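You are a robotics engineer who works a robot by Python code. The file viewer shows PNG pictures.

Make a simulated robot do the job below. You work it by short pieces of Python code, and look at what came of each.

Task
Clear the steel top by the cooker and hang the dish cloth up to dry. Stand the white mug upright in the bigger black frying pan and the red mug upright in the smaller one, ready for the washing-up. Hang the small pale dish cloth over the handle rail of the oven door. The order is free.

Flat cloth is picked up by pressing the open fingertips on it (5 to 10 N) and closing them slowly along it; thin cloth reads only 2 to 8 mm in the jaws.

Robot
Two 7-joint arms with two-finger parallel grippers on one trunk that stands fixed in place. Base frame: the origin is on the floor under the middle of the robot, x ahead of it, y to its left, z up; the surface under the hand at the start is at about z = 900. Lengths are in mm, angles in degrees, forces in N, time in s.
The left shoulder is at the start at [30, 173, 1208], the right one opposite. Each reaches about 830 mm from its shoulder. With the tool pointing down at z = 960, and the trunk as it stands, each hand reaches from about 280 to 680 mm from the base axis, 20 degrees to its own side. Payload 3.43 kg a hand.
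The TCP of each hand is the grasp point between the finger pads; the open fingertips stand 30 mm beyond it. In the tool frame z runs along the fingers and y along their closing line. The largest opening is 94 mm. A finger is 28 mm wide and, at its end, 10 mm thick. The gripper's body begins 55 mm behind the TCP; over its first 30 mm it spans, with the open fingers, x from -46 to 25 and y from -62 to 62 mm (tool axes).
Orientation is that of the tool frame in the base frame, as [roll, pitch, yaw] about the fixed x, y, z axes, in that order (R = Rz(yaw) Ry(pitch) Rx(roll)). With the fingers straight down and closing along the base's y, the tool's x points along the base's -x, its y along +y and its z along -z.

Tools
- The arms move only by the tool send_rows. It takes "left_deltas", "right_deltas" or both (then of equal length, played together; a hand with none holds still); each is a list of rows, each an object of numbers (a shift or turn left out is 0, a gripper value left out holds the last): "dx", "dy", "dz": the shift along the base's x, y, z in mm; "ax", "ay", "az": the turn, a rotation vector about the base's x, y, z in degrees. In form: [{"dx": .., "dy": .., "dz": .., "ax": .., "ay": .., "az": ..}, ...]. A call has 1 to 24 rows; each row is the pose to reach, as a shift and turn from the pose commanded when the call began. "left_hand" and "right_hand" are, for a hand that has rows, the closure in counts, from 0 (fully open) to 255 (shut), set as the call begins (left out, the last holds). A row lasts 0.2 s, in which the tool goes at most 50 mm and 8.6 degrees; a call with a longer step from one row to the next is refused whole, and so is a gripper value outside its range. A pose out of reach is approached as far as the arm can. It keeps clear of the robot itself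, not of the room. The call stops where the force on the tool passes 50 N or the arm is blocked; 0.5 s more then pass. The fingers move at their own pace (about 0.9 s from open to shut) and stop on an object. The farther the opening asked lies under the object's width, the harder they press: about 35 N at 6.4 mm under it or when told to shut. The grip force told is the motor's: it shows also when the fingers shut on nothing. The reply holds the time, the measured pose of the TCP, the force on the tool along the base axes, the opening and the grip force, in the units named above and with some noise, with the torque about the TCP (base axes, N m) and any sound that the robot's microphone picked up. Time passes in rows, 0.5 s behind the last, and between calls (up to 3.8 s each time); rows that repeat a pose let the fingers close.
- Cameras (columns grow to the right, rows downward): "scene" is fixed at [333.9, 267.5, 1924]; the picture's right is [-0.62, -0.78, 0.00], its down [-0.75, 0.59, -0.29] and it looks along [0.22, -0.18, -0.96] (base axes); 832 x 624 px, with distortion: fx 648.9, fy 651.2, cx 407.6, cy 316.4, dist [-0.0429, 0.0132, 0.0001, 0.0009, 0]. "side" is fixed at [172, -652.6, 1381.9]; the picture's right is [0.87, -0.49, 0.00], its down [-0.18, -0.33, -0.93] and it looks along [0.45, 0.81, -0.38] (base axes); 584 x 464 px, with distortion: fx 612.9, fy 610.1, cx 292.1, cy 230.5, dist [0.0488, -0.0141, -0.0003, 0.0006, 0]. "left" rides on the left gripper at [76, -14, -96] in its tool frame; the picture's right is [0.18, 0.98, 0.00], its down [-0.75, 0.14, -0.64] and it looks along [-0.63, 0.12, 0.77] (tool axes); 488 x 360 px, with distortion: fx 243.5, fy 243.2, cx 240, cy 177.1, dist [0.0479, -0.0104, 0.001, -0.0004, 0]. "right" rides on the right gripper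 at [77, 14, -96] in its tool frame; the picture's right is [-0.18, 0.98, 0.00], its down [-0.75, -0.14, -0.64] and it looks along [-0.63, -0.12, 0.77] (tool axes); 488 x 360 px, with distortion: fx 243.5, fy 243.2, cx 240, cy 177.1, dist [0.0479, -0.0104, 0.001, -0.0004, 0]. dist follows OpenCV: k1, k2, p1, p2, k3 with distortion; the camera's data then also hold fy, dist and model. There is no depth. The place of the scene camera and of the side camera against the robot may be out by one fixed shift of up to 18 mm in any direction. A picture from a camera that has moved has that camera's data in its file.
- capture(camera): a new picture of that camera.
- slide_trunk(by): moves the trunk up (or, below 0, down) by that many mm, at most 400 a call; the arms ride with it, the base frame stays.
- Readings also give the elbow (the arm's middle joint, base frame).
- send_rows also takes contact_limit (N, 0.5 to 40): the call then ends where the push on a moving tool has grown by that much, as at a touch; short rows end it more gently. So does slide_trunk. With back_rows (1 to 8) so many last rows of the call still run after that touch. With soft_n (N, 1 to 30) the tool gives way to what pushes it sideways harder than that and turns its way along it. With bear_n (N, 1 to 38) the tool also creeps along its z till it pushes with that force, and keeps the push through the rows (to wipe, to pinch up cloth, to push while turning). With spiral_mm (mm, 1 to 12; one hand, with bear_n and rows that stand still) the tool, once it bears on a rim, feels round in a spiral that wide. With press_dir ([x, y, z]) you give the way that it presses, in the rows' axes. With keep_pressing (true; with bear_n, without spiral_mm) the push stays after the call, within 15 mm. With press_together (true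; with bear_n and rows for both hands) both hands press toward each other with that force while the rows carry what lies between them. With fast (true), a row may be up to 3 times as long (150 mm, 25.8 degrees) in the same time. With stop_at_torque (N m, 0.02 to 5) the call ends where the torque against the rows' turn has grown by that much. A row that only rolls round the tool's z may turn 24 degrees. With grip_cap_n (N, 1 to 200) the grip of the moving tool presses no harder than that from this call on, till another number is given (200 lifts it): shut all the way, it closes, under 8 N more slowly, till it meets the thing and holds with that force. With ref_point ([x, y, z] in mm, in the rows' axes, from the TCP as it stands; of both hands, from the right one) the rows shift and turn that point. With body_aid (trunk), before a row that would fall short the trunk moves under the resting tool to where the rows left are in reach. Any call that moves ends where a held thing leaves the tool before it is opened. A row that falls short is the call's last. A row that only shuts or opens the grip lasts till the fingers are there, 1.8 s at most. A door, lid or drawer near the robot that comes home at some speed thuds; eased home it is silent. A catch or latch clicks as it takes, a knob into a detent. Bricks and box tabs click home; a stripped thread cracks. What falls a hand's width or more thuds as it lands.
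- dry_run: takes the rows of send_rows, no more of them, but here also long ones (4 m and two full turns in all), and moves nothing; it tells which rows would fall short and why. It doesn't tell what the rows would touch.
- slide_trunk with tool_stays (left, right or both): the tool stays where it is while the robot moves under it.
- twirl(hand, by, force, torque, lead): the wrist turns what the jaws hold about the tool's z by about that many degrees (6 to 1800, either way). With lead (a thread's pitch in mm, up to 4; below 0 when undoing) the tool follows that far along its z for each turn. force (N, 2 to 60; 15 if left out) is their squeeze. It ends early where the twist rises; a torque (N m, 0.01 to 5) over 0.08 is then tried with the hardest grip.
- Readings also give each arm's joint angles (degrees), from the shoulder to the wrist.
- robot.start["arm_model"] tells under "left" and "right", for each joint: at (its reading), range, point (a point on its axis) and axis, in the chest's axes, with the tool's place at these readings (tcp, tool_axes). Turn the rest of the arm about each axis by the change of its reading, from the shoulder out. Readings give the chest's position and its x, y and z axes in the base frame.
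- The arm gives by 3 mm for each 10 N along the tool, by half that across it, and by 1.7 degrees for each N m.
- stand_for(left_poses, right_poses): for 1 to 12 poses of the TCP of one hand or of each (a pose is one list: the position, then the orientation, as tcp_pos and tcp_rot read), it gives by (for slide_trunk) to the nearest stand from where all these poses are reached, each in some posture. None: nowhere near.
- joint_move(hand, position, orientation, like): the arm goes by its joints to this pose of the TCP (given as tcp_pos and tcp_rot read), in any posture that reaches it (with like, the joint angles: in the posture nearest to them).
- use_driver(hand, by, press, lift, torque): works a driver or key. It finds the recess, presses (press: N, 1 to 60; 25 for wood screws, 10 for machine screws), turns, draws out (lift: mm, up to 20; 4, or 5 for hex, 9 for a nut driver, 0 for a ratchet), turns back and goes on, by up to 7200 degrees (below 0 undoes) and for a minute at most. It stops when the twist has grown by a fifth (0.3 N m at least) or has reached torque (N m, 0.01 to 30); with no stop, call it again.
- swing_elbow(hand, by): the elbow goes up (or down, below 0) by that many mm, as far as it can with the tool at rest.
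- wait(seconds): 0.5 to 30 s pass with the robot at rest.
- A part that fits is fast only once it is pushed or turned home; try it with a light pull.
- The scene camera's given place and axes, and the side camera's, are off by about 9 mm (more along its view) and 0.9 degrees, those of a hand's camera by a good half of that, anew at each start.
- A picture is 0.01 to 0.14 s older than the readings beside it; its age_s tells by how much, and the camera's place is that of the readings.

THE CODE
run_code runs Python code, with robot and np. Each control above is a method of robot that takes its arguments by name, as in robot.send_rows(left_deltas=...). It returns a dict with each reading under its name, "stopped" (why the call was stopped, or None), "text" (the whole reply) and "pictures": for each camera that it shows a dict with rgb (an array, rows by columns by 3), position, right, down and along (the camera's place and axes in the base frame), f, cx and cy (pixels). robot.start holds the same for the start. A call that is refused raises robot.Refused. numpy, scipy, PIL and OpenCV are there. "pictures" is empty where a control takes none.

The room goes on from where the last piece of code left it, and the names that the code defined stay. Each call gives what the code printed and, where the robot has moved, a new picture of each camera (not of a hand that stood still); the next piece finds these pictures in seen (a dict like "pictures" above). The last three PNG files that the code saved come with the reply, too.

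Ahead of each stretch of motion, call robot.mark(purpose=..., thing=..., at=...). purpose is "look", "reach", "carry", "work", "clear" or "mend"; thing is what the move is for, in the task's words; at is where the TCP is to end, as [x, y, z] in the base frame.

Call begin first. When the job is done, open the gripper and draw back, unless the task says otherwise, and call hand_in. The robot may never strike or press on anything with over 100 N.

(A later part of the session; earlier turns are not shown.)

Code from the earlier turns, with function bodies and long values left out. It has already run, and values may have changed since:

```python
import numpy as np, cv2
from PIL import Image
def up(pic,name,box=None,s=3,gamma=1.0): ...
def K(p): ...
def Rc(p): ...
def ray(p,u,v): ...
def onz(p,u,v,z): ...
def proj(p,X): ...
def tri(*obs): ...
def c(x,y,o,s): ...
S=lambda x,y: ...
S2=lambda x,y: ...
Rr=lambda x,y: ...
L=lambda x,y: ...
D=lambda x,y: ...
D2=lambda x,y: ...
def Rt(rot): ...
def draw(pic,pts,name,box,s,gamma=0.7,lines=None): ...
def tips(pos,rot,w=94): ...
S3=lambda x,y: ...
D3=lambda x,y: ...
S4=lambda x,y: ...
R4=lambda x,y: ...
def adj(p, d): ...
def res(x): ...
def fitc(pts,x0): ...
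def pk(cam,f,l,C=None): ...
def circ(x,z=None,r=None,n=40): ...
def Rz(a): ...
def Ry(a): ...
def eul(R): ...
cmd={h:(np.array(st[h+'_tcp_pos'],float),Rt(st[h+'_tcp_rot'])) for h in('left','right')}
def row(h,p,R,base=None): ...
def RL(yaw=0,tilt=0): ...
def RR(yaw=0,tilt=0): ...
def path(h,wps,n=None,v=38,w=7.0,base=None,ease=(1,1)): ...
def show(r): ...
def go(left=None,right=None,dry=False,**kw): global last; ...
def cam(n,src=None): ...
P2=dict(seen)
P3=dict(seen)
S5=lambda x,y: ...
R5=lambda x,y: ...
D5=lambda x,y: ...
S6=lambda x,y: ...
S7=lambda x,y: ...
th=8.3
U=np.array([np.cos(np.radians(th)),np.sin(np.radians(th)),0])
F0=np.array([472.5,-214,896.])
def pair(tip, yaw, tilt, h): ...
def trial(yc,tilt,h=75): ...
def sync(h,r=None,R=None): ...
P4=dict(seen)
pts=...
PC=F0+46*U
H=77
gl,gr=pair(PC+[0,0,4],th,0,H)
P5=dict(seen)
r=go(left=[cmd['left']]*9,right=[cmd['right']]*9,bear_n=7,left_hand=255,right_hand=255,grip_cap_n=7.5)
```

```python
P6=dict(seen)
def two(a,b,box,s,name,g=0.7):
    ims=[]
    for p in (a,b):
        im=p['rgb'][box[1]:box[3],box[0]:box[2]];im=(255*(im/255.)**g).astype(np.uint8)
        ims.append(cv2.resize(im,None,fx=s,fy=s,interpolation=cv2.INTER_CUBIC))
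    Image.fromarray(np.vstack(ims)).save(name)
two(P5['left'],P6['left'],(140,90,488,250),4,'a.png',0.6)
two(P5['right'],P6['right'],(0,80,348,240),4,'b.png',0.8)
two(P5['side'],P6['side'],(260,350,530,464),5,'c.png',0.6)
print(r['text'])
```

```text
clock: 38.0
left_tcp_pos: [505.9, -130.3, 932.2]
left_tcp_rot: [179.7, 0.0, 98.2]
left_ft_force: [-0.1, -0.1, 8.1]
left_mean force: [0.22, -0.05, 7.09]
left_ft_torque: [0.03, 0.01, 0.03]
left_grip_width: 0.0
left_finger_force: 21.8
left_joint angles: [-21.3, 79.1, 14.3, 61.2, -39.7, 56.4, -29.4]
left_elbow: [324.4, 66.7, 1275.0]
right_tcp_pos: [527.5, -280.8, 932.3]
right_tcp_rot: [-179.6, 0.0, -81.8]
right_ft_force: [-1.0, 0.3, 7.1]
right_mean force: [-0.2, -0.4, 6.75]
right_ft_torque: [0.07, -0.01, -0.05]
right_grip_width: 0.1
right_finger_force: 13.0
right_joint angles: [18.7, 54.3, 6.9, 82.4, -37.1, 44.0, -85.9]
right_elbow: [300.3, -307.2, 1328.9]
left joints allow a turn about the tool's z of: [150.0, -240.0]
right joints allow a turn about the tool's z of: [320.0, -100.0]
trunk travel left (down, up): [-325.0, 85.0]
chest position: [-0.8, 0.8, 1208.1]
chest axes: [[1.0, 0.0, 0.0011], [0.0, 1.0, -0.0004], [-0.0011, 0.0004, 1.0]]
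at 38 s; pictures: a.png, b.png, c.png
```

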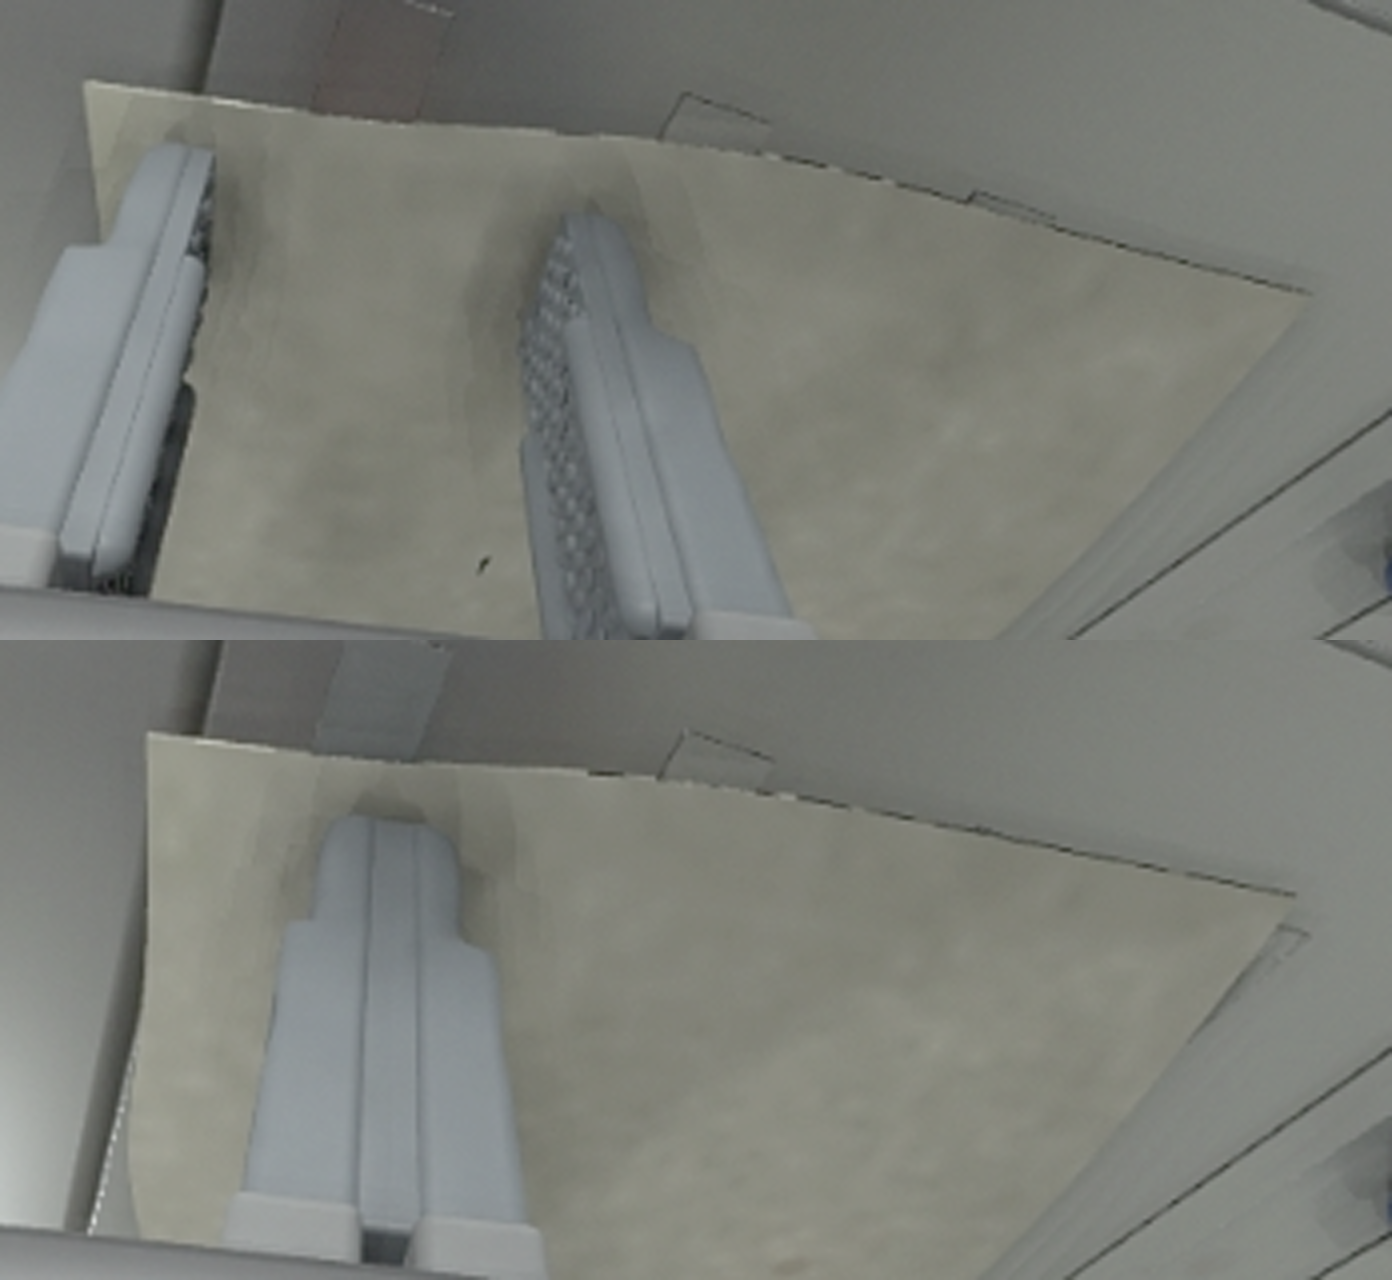

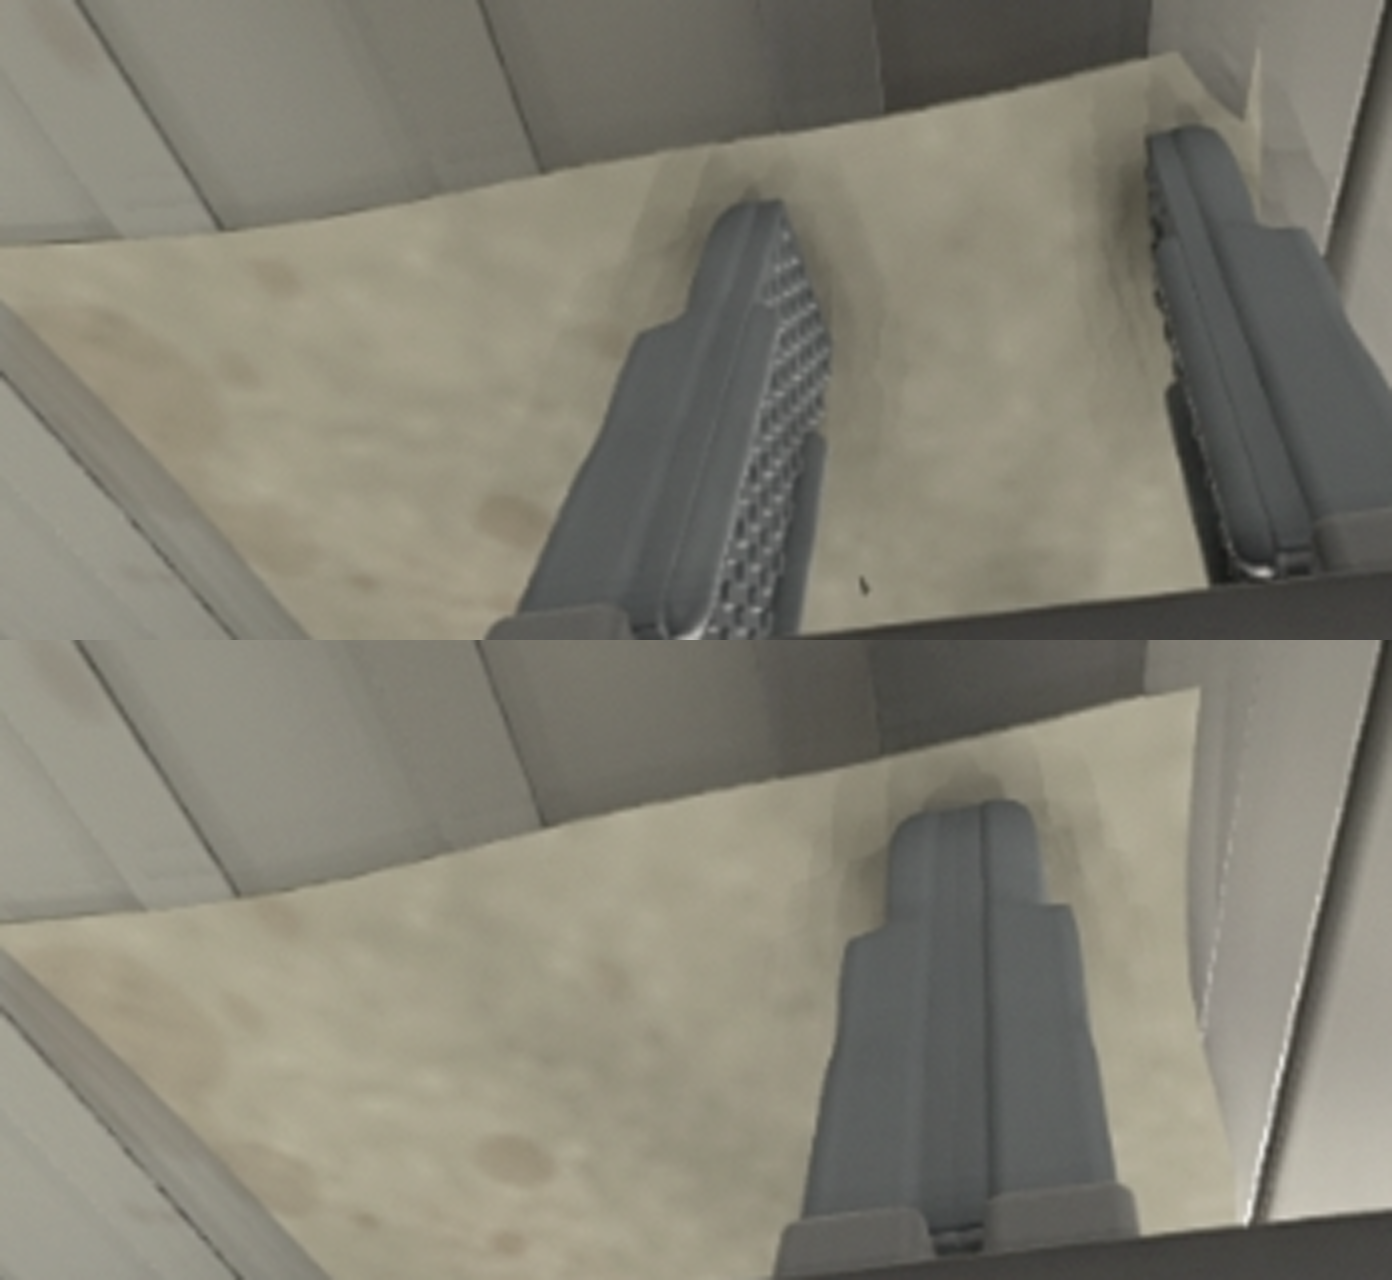

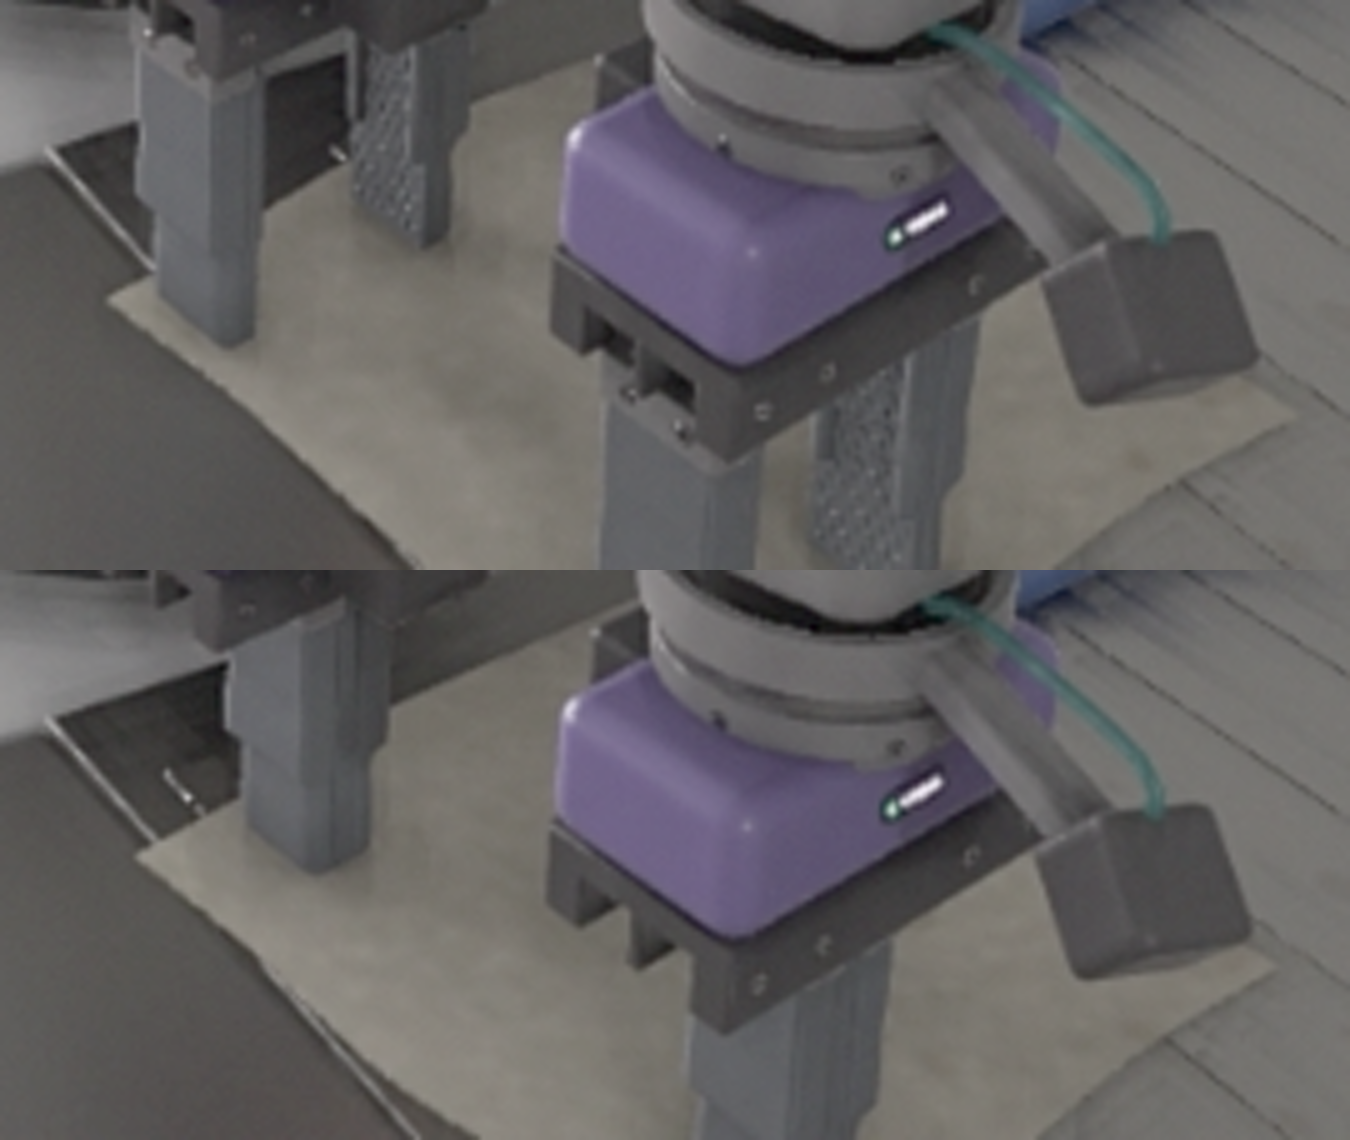

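```python
def ortho(p,z,x0=440,x1=700,y0=-330,y1=-70,s=4,g=0.7):
    xs=np.arange(x1,x0,-1/s);ys=np.arange(y1,y0,-1/s)
    Y,X=np.meshgrid(ys,xs);uv=proj(p,np.c_[X.ravel(),Y.ravel(),np.full(X.size,z)]).astype(np.float32)
    im=cv2.remap(p['rgb'],uv[:,0].reshape(X.shape),uv[:,1].reshape(X.shape),cv2.INTER_CUBIC)
    im=(255*(im/255.)**g).astype(np.uint8).copy()
    for x in range(int(np.ceil(x0/20))*20,x1,20):
        cv2.line(im,(0,int((x1-x)*s)),(12,int((x1-x)*s)),(0,255,0),1);cv2.putText(im,str(x),(14,int((x1-x)*s)+4),0,.4,(0,255,0))
    for y in range(int(np.ceil(y0/20))*20,y1,20):
        cv2.line(im,(int((y1-y)*s),0),(int((y1-y)*s),12),(0,255,0),1);cv2.putText(im,str(y),(int((y1-y)*s)-14,24),0,.4,(0,255,0))
    return im
Image.fromarray(np.vstack([ortho(cam(n,P6),897,440,540,s=5) for n in('left','right','side')])).save('a.png')
Image.fromarray(ortho(cam('scene',P3),897,s=4)).save('b.png')
print(tri((cam('left',P5),161.3,110),(cam('side',P5),*c(108,299,(260,350),5))),tri((cam('left',P6),176.5,113),(cam('side',P6),*c(136,856-570,(260,350),5))))
print(tri((cam('left',P5),161.3,110),(cam('left',P4),186,74.5),(cam('left',P2),265.3,15.3)))
```

```text
(array([ 458.1, -116.7,  898. ]), [0.6, 0.6]) (array([ 467.3, -114.9,  897.2]), [0.9, 0.9])
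(array([ 458.7, -116.5,  897.2]), [0.8, 1.0, 0.5])
at 38 s; pictures: a.png, b.png
```

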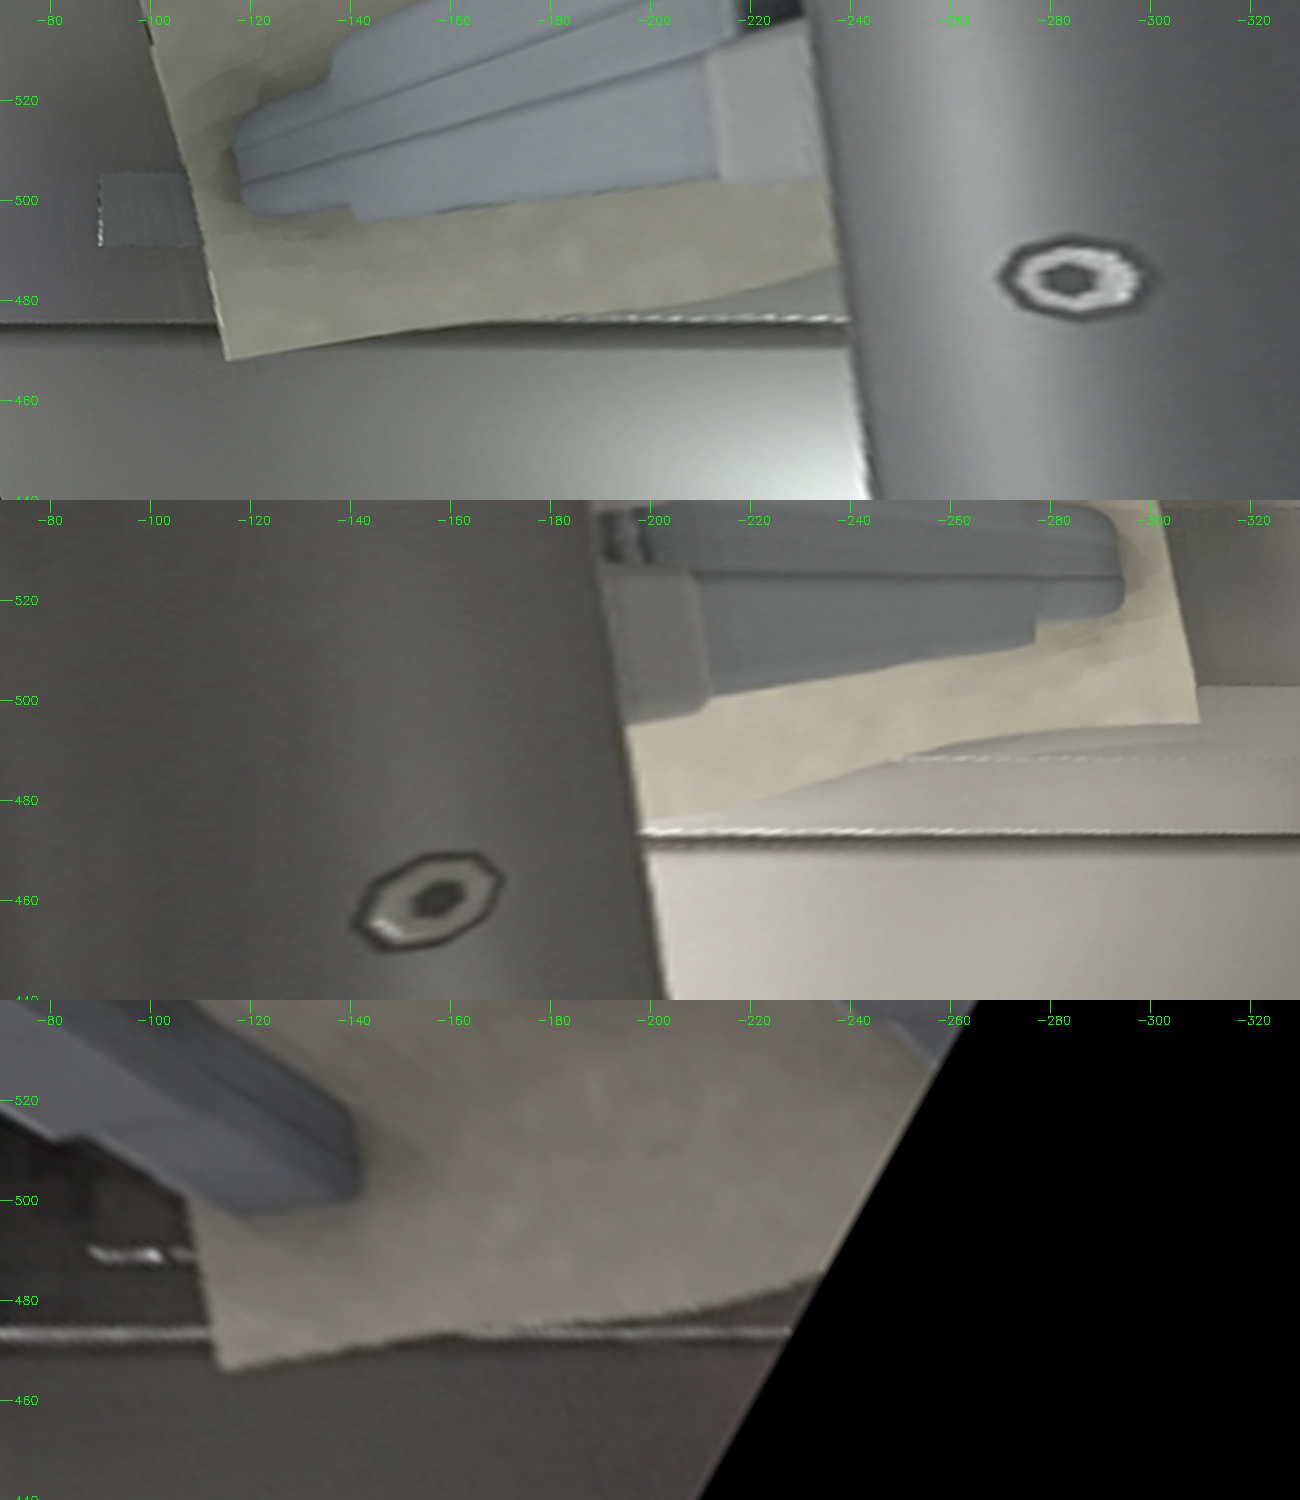

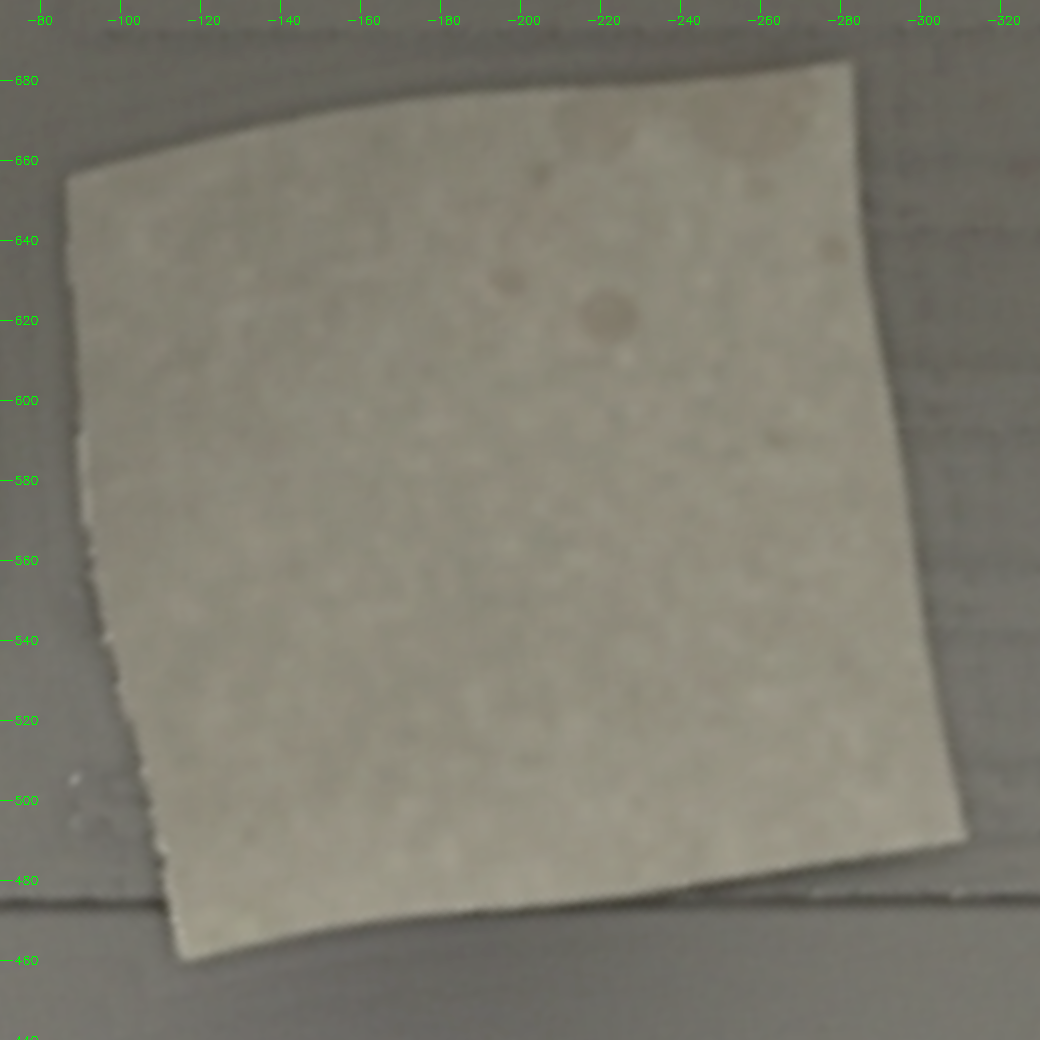

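```python
robot.mark(purpose='mend',thing='dish cloth',at=[520,-128,930])
sync('left');sync('right')
pl0,pr0=cmd['left'][0].copy(),cmd['right'][0].copy()
st_=[(0,9),(5,13),(12,13)]
r=go(left=[(pl0+u*U+[0,0,z],RL(th)) for u,z in st_],right=[(pr0+u*U+[0,0,z],RR(th)) for u,z in st_],left_hand=0,right_hand=0,grip_cap_n=200)
```

```text
stopped: None t 39.1
left [519.2, -127.9, 943.4] [-179.6, 0.0, 98.2] F [-0.8, -0.8, 0.6] T [-0.01, 0.02, 0.02] w 93.8 gf 1.9 el [330.7, 62.3, 1276.9] q [-21.0, 79.5, 15.1, 57.3, -38.6, 59.7, -32.0]
right [539.8, -278.9, 941.6] [179.8, 0.0, -81.8] F [-0.3, -0.2, 0.4] T [-0.03, -0.01, 0.01] w 81.7 gf 3.1 el [301.2, -302.6, 1325.2] q [18.0, 55.1, 7.7, 78.6, -36.0, 47.8, -87.0]
   left joints allow a turn about the tool's z of: [150.0, -240.0]
   right joints allow a turn about the tool's z of: [320.0, -100.0]
   trunk travel left (down, up): [-325.0, 85.0]
   chest position: [-0.6, -0.3, 1207.9]
at 39 s; pictures: scene, right, left, side
```

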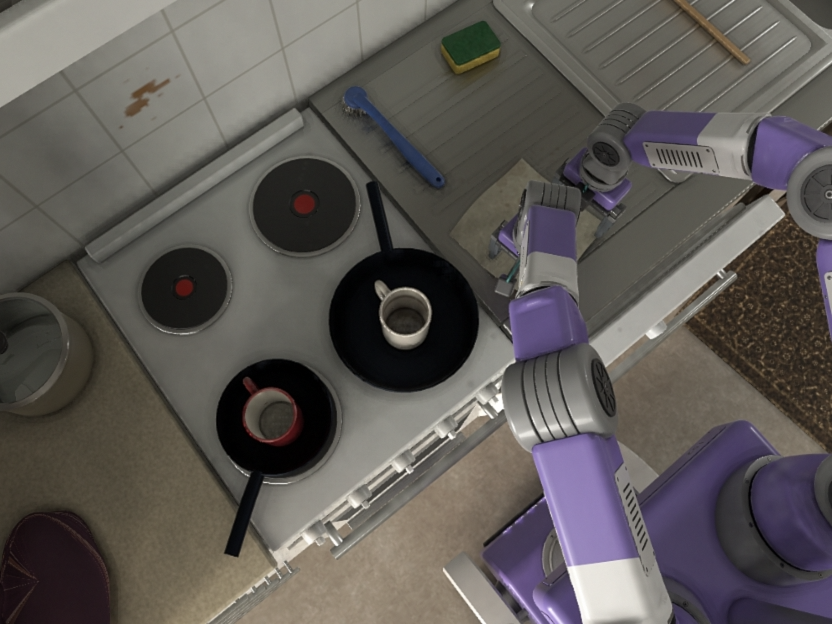

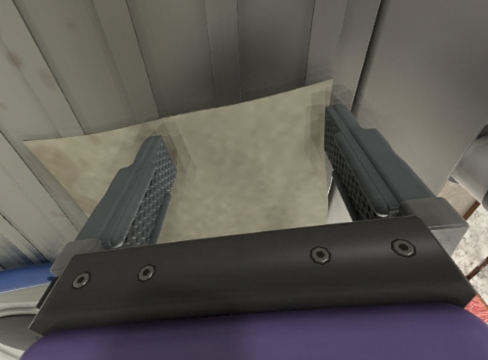

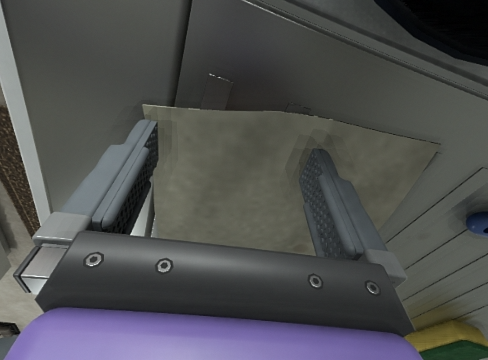

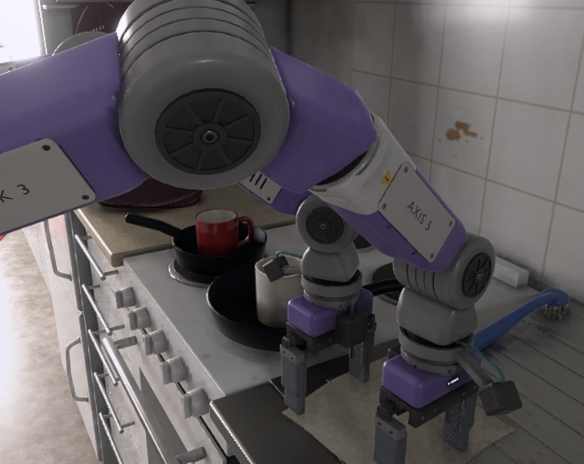

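```python
P7=dict(seen)
Image.fromarray(np.vstack([ortho(cam(n,P7),897.5,440,600,s=4.5) for n in('left','right')])).save('a.png')
two(P7['left'],P7['right'],(20,60,460,240),3.4,'b.png',0.7)
print(tri((cam('left'),142,104),(cam('side'),282.3,413)), onz(cam('left'),142,104,897.5),onz(cam('right'),332,79,897.5),onz(cam('right'),22,141,897.5),onz(cam('left'),441,143,897.5))
```

```text
(array([ 456.7, -121.3,  896.2]), [0.2, 0.2]) [ 457.25681486 -120.62285245  897.5       ] [ 489.48882429 -310.87115318  897.5       ] [ 678.53038615 -279.50260505  897.5       ] [647.99368683 -83.10382681 897.5       ]
at 39 s; pictures: a.png, b.png
```

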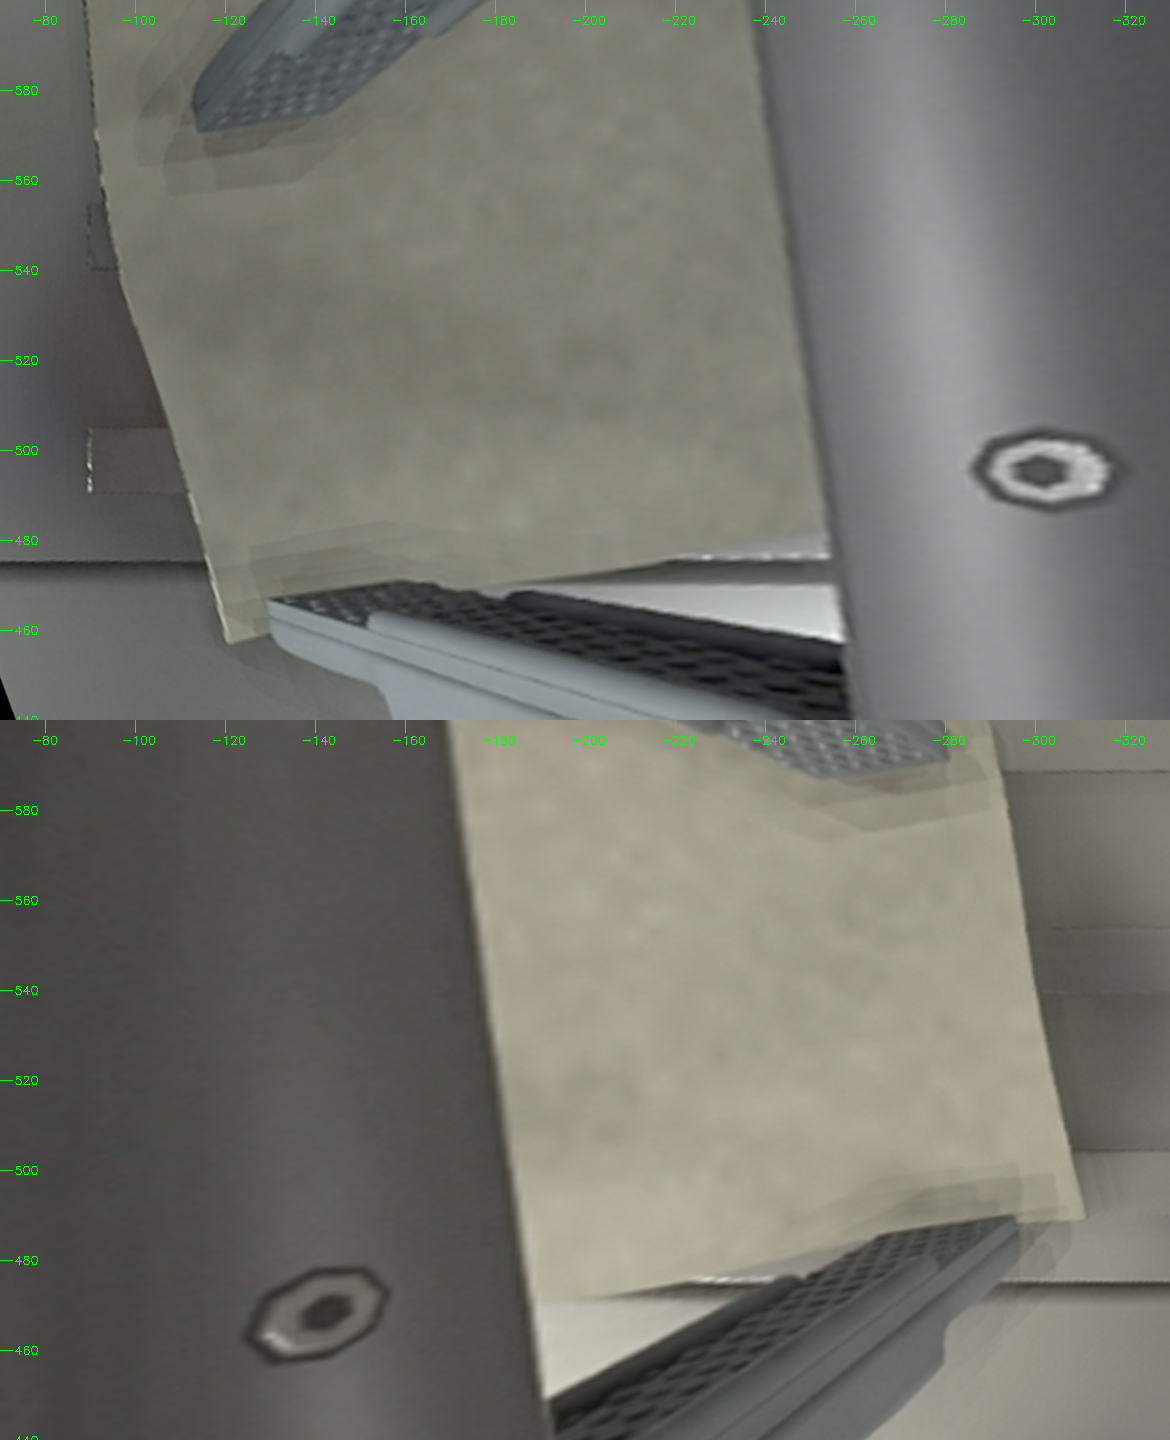

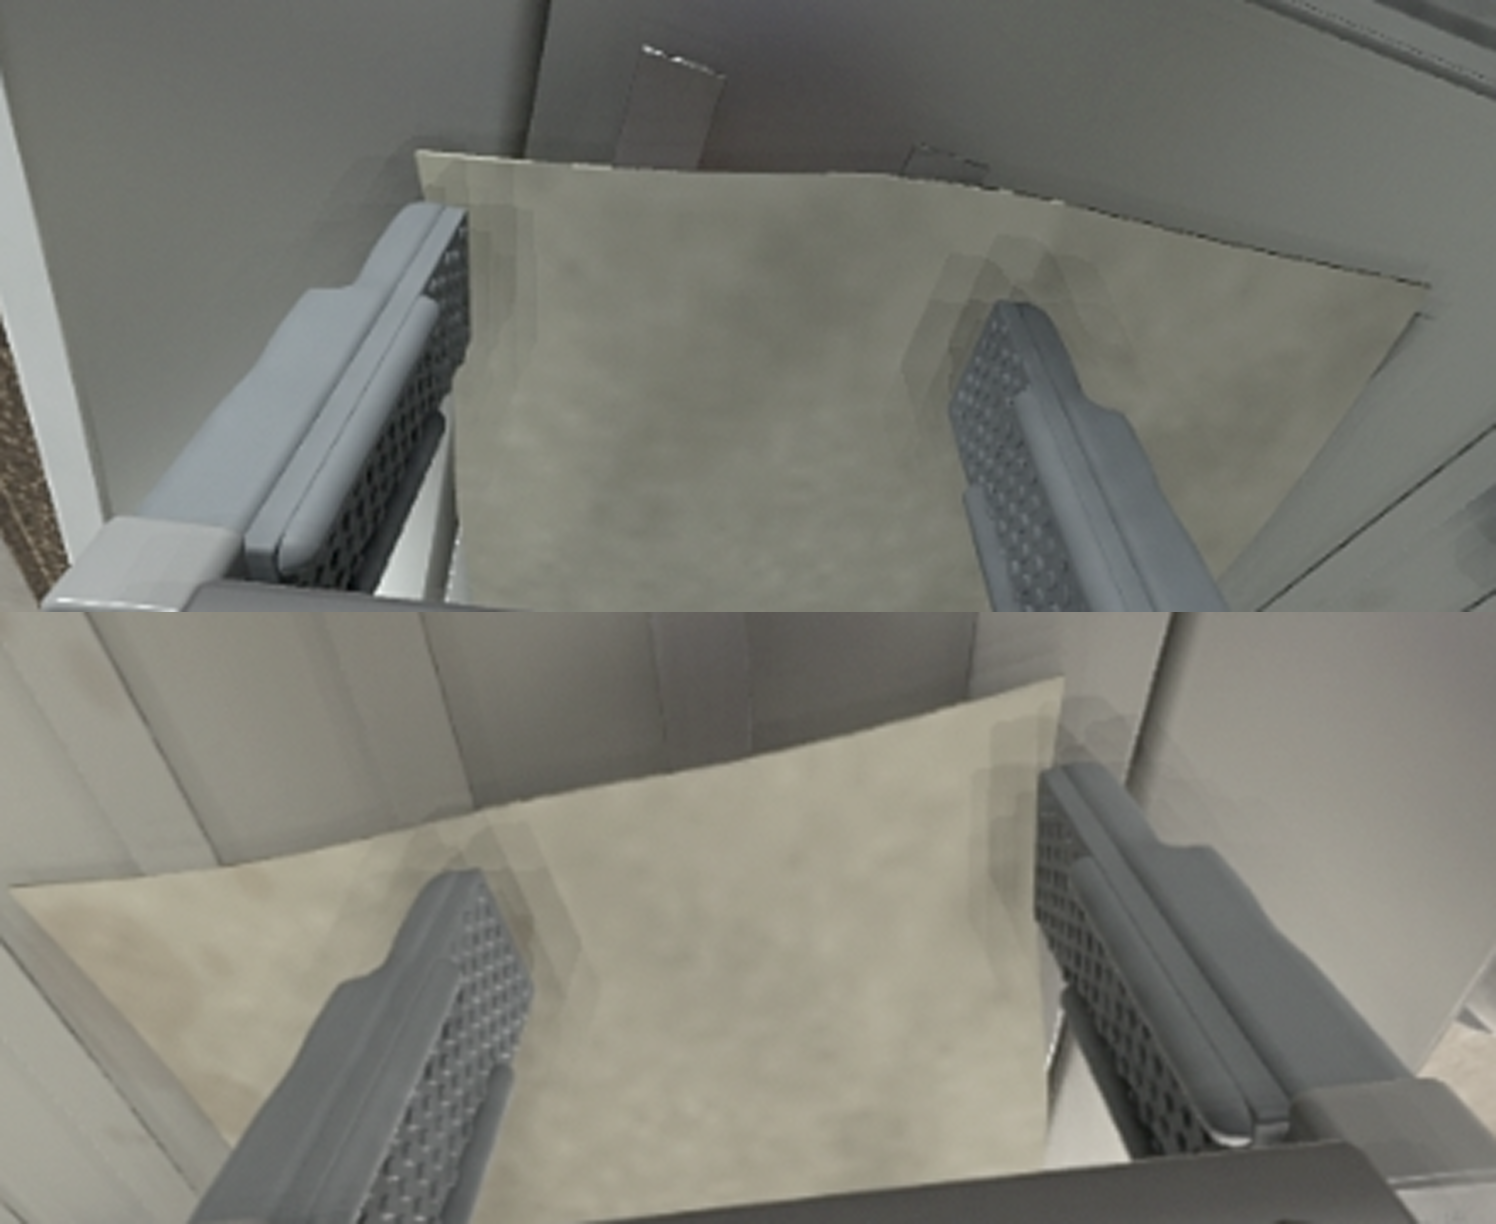

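```python
sync('left',R=RL(th));sync('right',R=RR(th))
gl=(np.array([515,-131,933.]),RL(th));gr=(np.array([541,-279.5,933.]),RR(th))
r=go(left=path('left',[gl],n=3),right=path('right',[gr],n=3))
robot.mark(purpose='work',thing='dish cloth',at=[515,-131,932])
r=go(left=[cmd['left']]*3,right=[cmd['right']]*3,bear_n=8,keep_pressing=True)
r=go(left=[cmd['left']]*4,right=[cmd['right']]*4,bear_n=8,left_hand=125,right_hand=125,grip_cap_n=7.5,keep_pressing=True)
```

```text
stopped: None t 40.2
left [514.8, -131.6, 932.1] [-179.8, 0.1, 98.3] F [-1.1, 0.5, 2.0] T [0.02, -0.11, 0.03] w 93.8 gf 0.0 el [328.0, 62.8, 1268.4] q [-21.2, 80.6, 14.7, 57.4, -38.9, 58.5, -31.3]
right [541.2, -281.7, 932.5] [179.9, 0.0, -81.9] F [-0.1, 0.9, 0.8] T [0.01, -0.05, 0.02] w 93.6 gf 0.1 el [306.4, -305.4, 1319.7] q [18.3, 56.5, 7.5, 77.4, -36.2, 47.3, -87.3]
   left joints allow a turn about the tool's z of: [150.0, -240.0]
   right joints allow a turn about the tool's z of: [320.0, -100.0]
   trunk travel left (down, up): [-325.0, 85.0]
   chest position: [-0.7, -0.2, 1208.0]
stopped: None t 40.9
left [514.7, -131.6, 931.7] [-180.0, 0.2, 98.3] F [-1.2, 0.6, 7.9] T [0.03, -0.13, 0.03] w 93.8 gf 0.0 el [328.1, 60.5, 1269.0] q [-21.3, 80.8, 14.6, 57.3, -39.0, 58.3, -31.3]
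right [541.3, -281.5, 932.1] [-180.0, -0.2, -81.9] F [-0.8, 0.4, 6.8] T [-0.01, -0.01, 0.01] w 93.6 gf 0.1 el [307.2, -305.8, 1317.1] q [18.3, 56.6, 7.5, 77.3, -36.2, 47.1, -87.2]
   left joints allow a turn about the tool's z of: [150.0, -240.0]
   right joints allow a turn about the tool's z of: [320.0, -100.0]
   trunk travel left (down, up): [-325.0, 85.0]
   chest position: [-2.4, -0.1, 1207.9]
stopped: None t 46.0
left [515.1, -132.6, 931.3] [179.8, 0.4, 98.7] F [1.0, -0.8, 9.0] T [-0.02, -0.01, 0.03] w 47.8 gf 2.3 el [326.5, 62.2, 1270.8] q [-21.5, 80.8, 14.4, 57.2, -38.8, 58.2, -30.9]
right [542.6, -279.5, 931.2] [-179.9, -0.1, -81.8] F [0.3, 0.5, 7.0] T [0.02, 0.04, -0.02] w 48.2 gf 1.1 el [305.2, -307.4, 1318.5] q [18.3, 56.6, 7.5, 77.5, -36.2, 46.9, -87.3]
   left joints allow a turn about the tool's z of: [150.0, -240.0]
   right joints allow a turn about the tool's z of: [320.0, -100.0]
   trunk travel left (down, up): [-325.0, 85.0]
   chest position: [-2.2, -0.2, 1207.8]
at 46 s; pictures: scene, right, left, side
```

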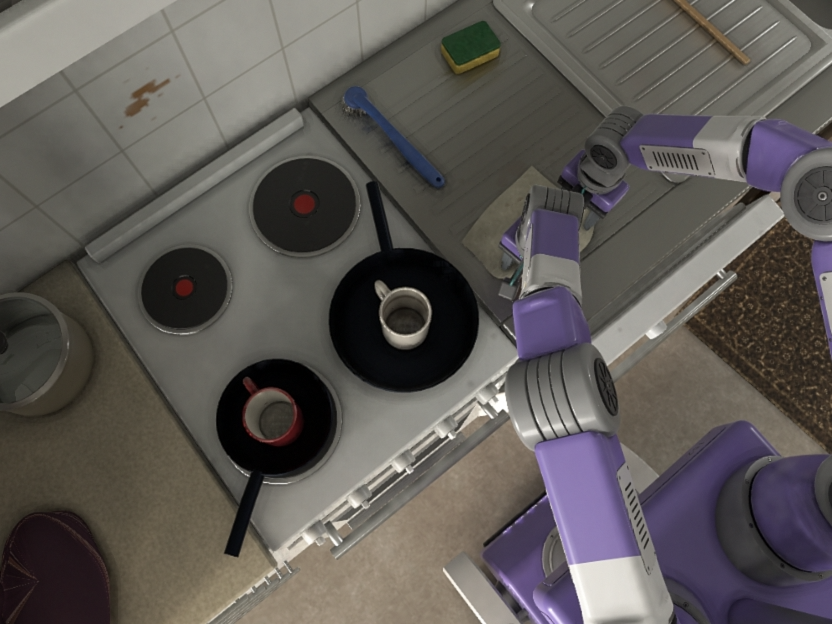

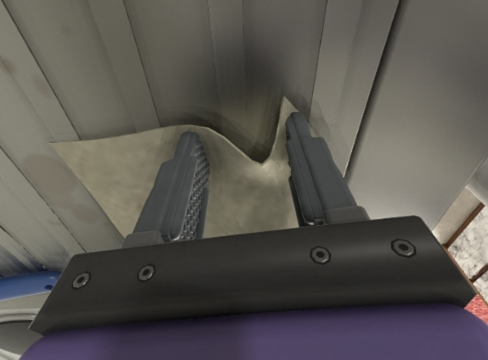

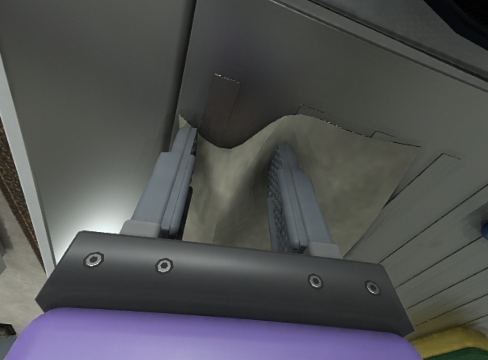

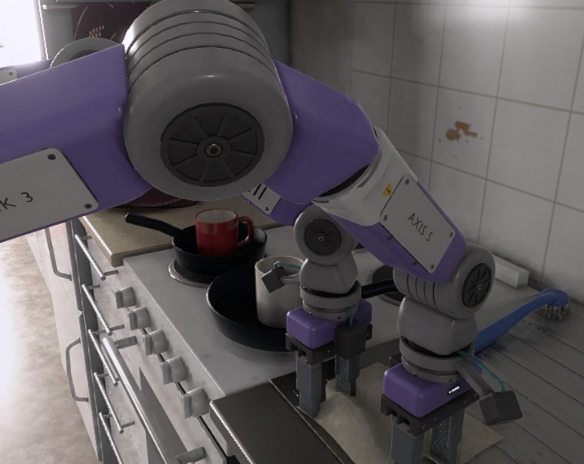

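```python
P8=dict(seen)
r=go(left=[cmd['left']]*3,right=[cmd['right']]*3,bear_n=7,left_hand=255,right_hand=255,grip_cap_n=7.5)
```

```text
stopped: None t 50.0
left [515.0, -133.0, 931.4] [-180.0, 0.1, 98.4] F [-0.1, -1.8, 6.8] T [-0.08, -0.04, 0.0] w 3.1 gf 15.8 el [330.3, 59.2, 1265.7] q [-21.6, 81.0, 14.4, 56.7, -38.7, 58.7, -31.3]
right [540.6, -278.9, 932.1] [-180.0, 0.1, -81.5] F [-0.1, 1.6, 7.0] T [0.09, -0.02, 0.04] w 23.9 gf 4.9 el [306.2, -306.5, 1317.8] q [18.2, 56.7, 7.6, 77.3, -36.1, 47.2, -87.5]
   left joints allow a turn about the tool's z of: [150.0, -240.0]
   right joints allow a turn about the tool's z of: [320.0, -100.0]
   trunk travel left (down, up): [-325.0, 85.0]
   chest position: [-2.2, -0.0, 1207.8]
at 50 s; pictures: scene, right, left, side
```

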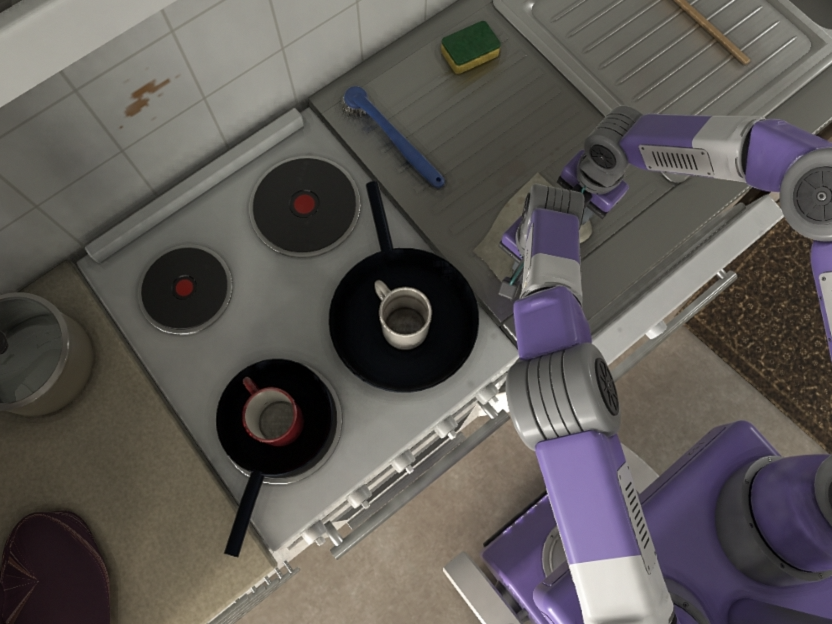

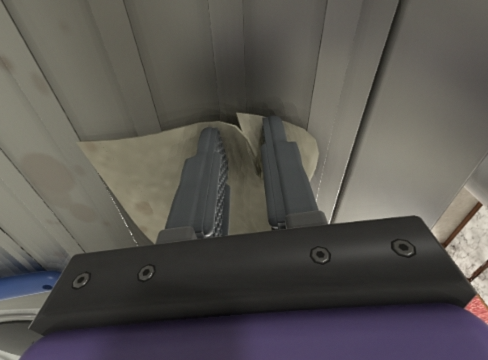

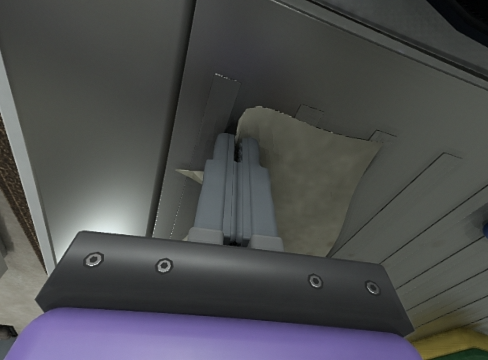

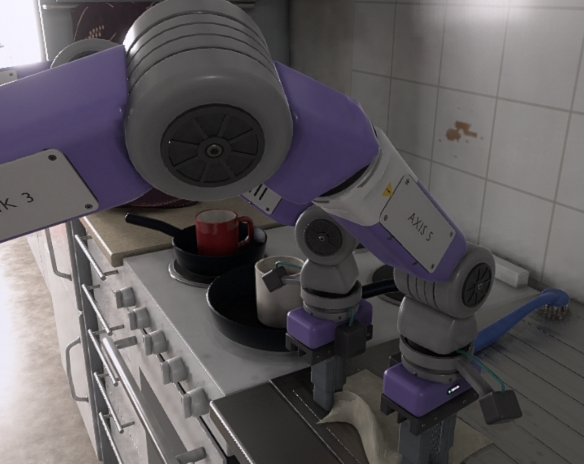

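```python
P9=dict(seen)
two(P8['left'],P9['left'],(140,80,440,260),4,'a.png',0.55)
two(P8['right'],P9['right'],(60,80,360,260),4,'b.png',0.8)
two(P8['side'],P9['side'],(270,350,510,464),6,'c.png',0.6)
```

```text
at 50 s; pictures: a.png, b.png, c.png
```

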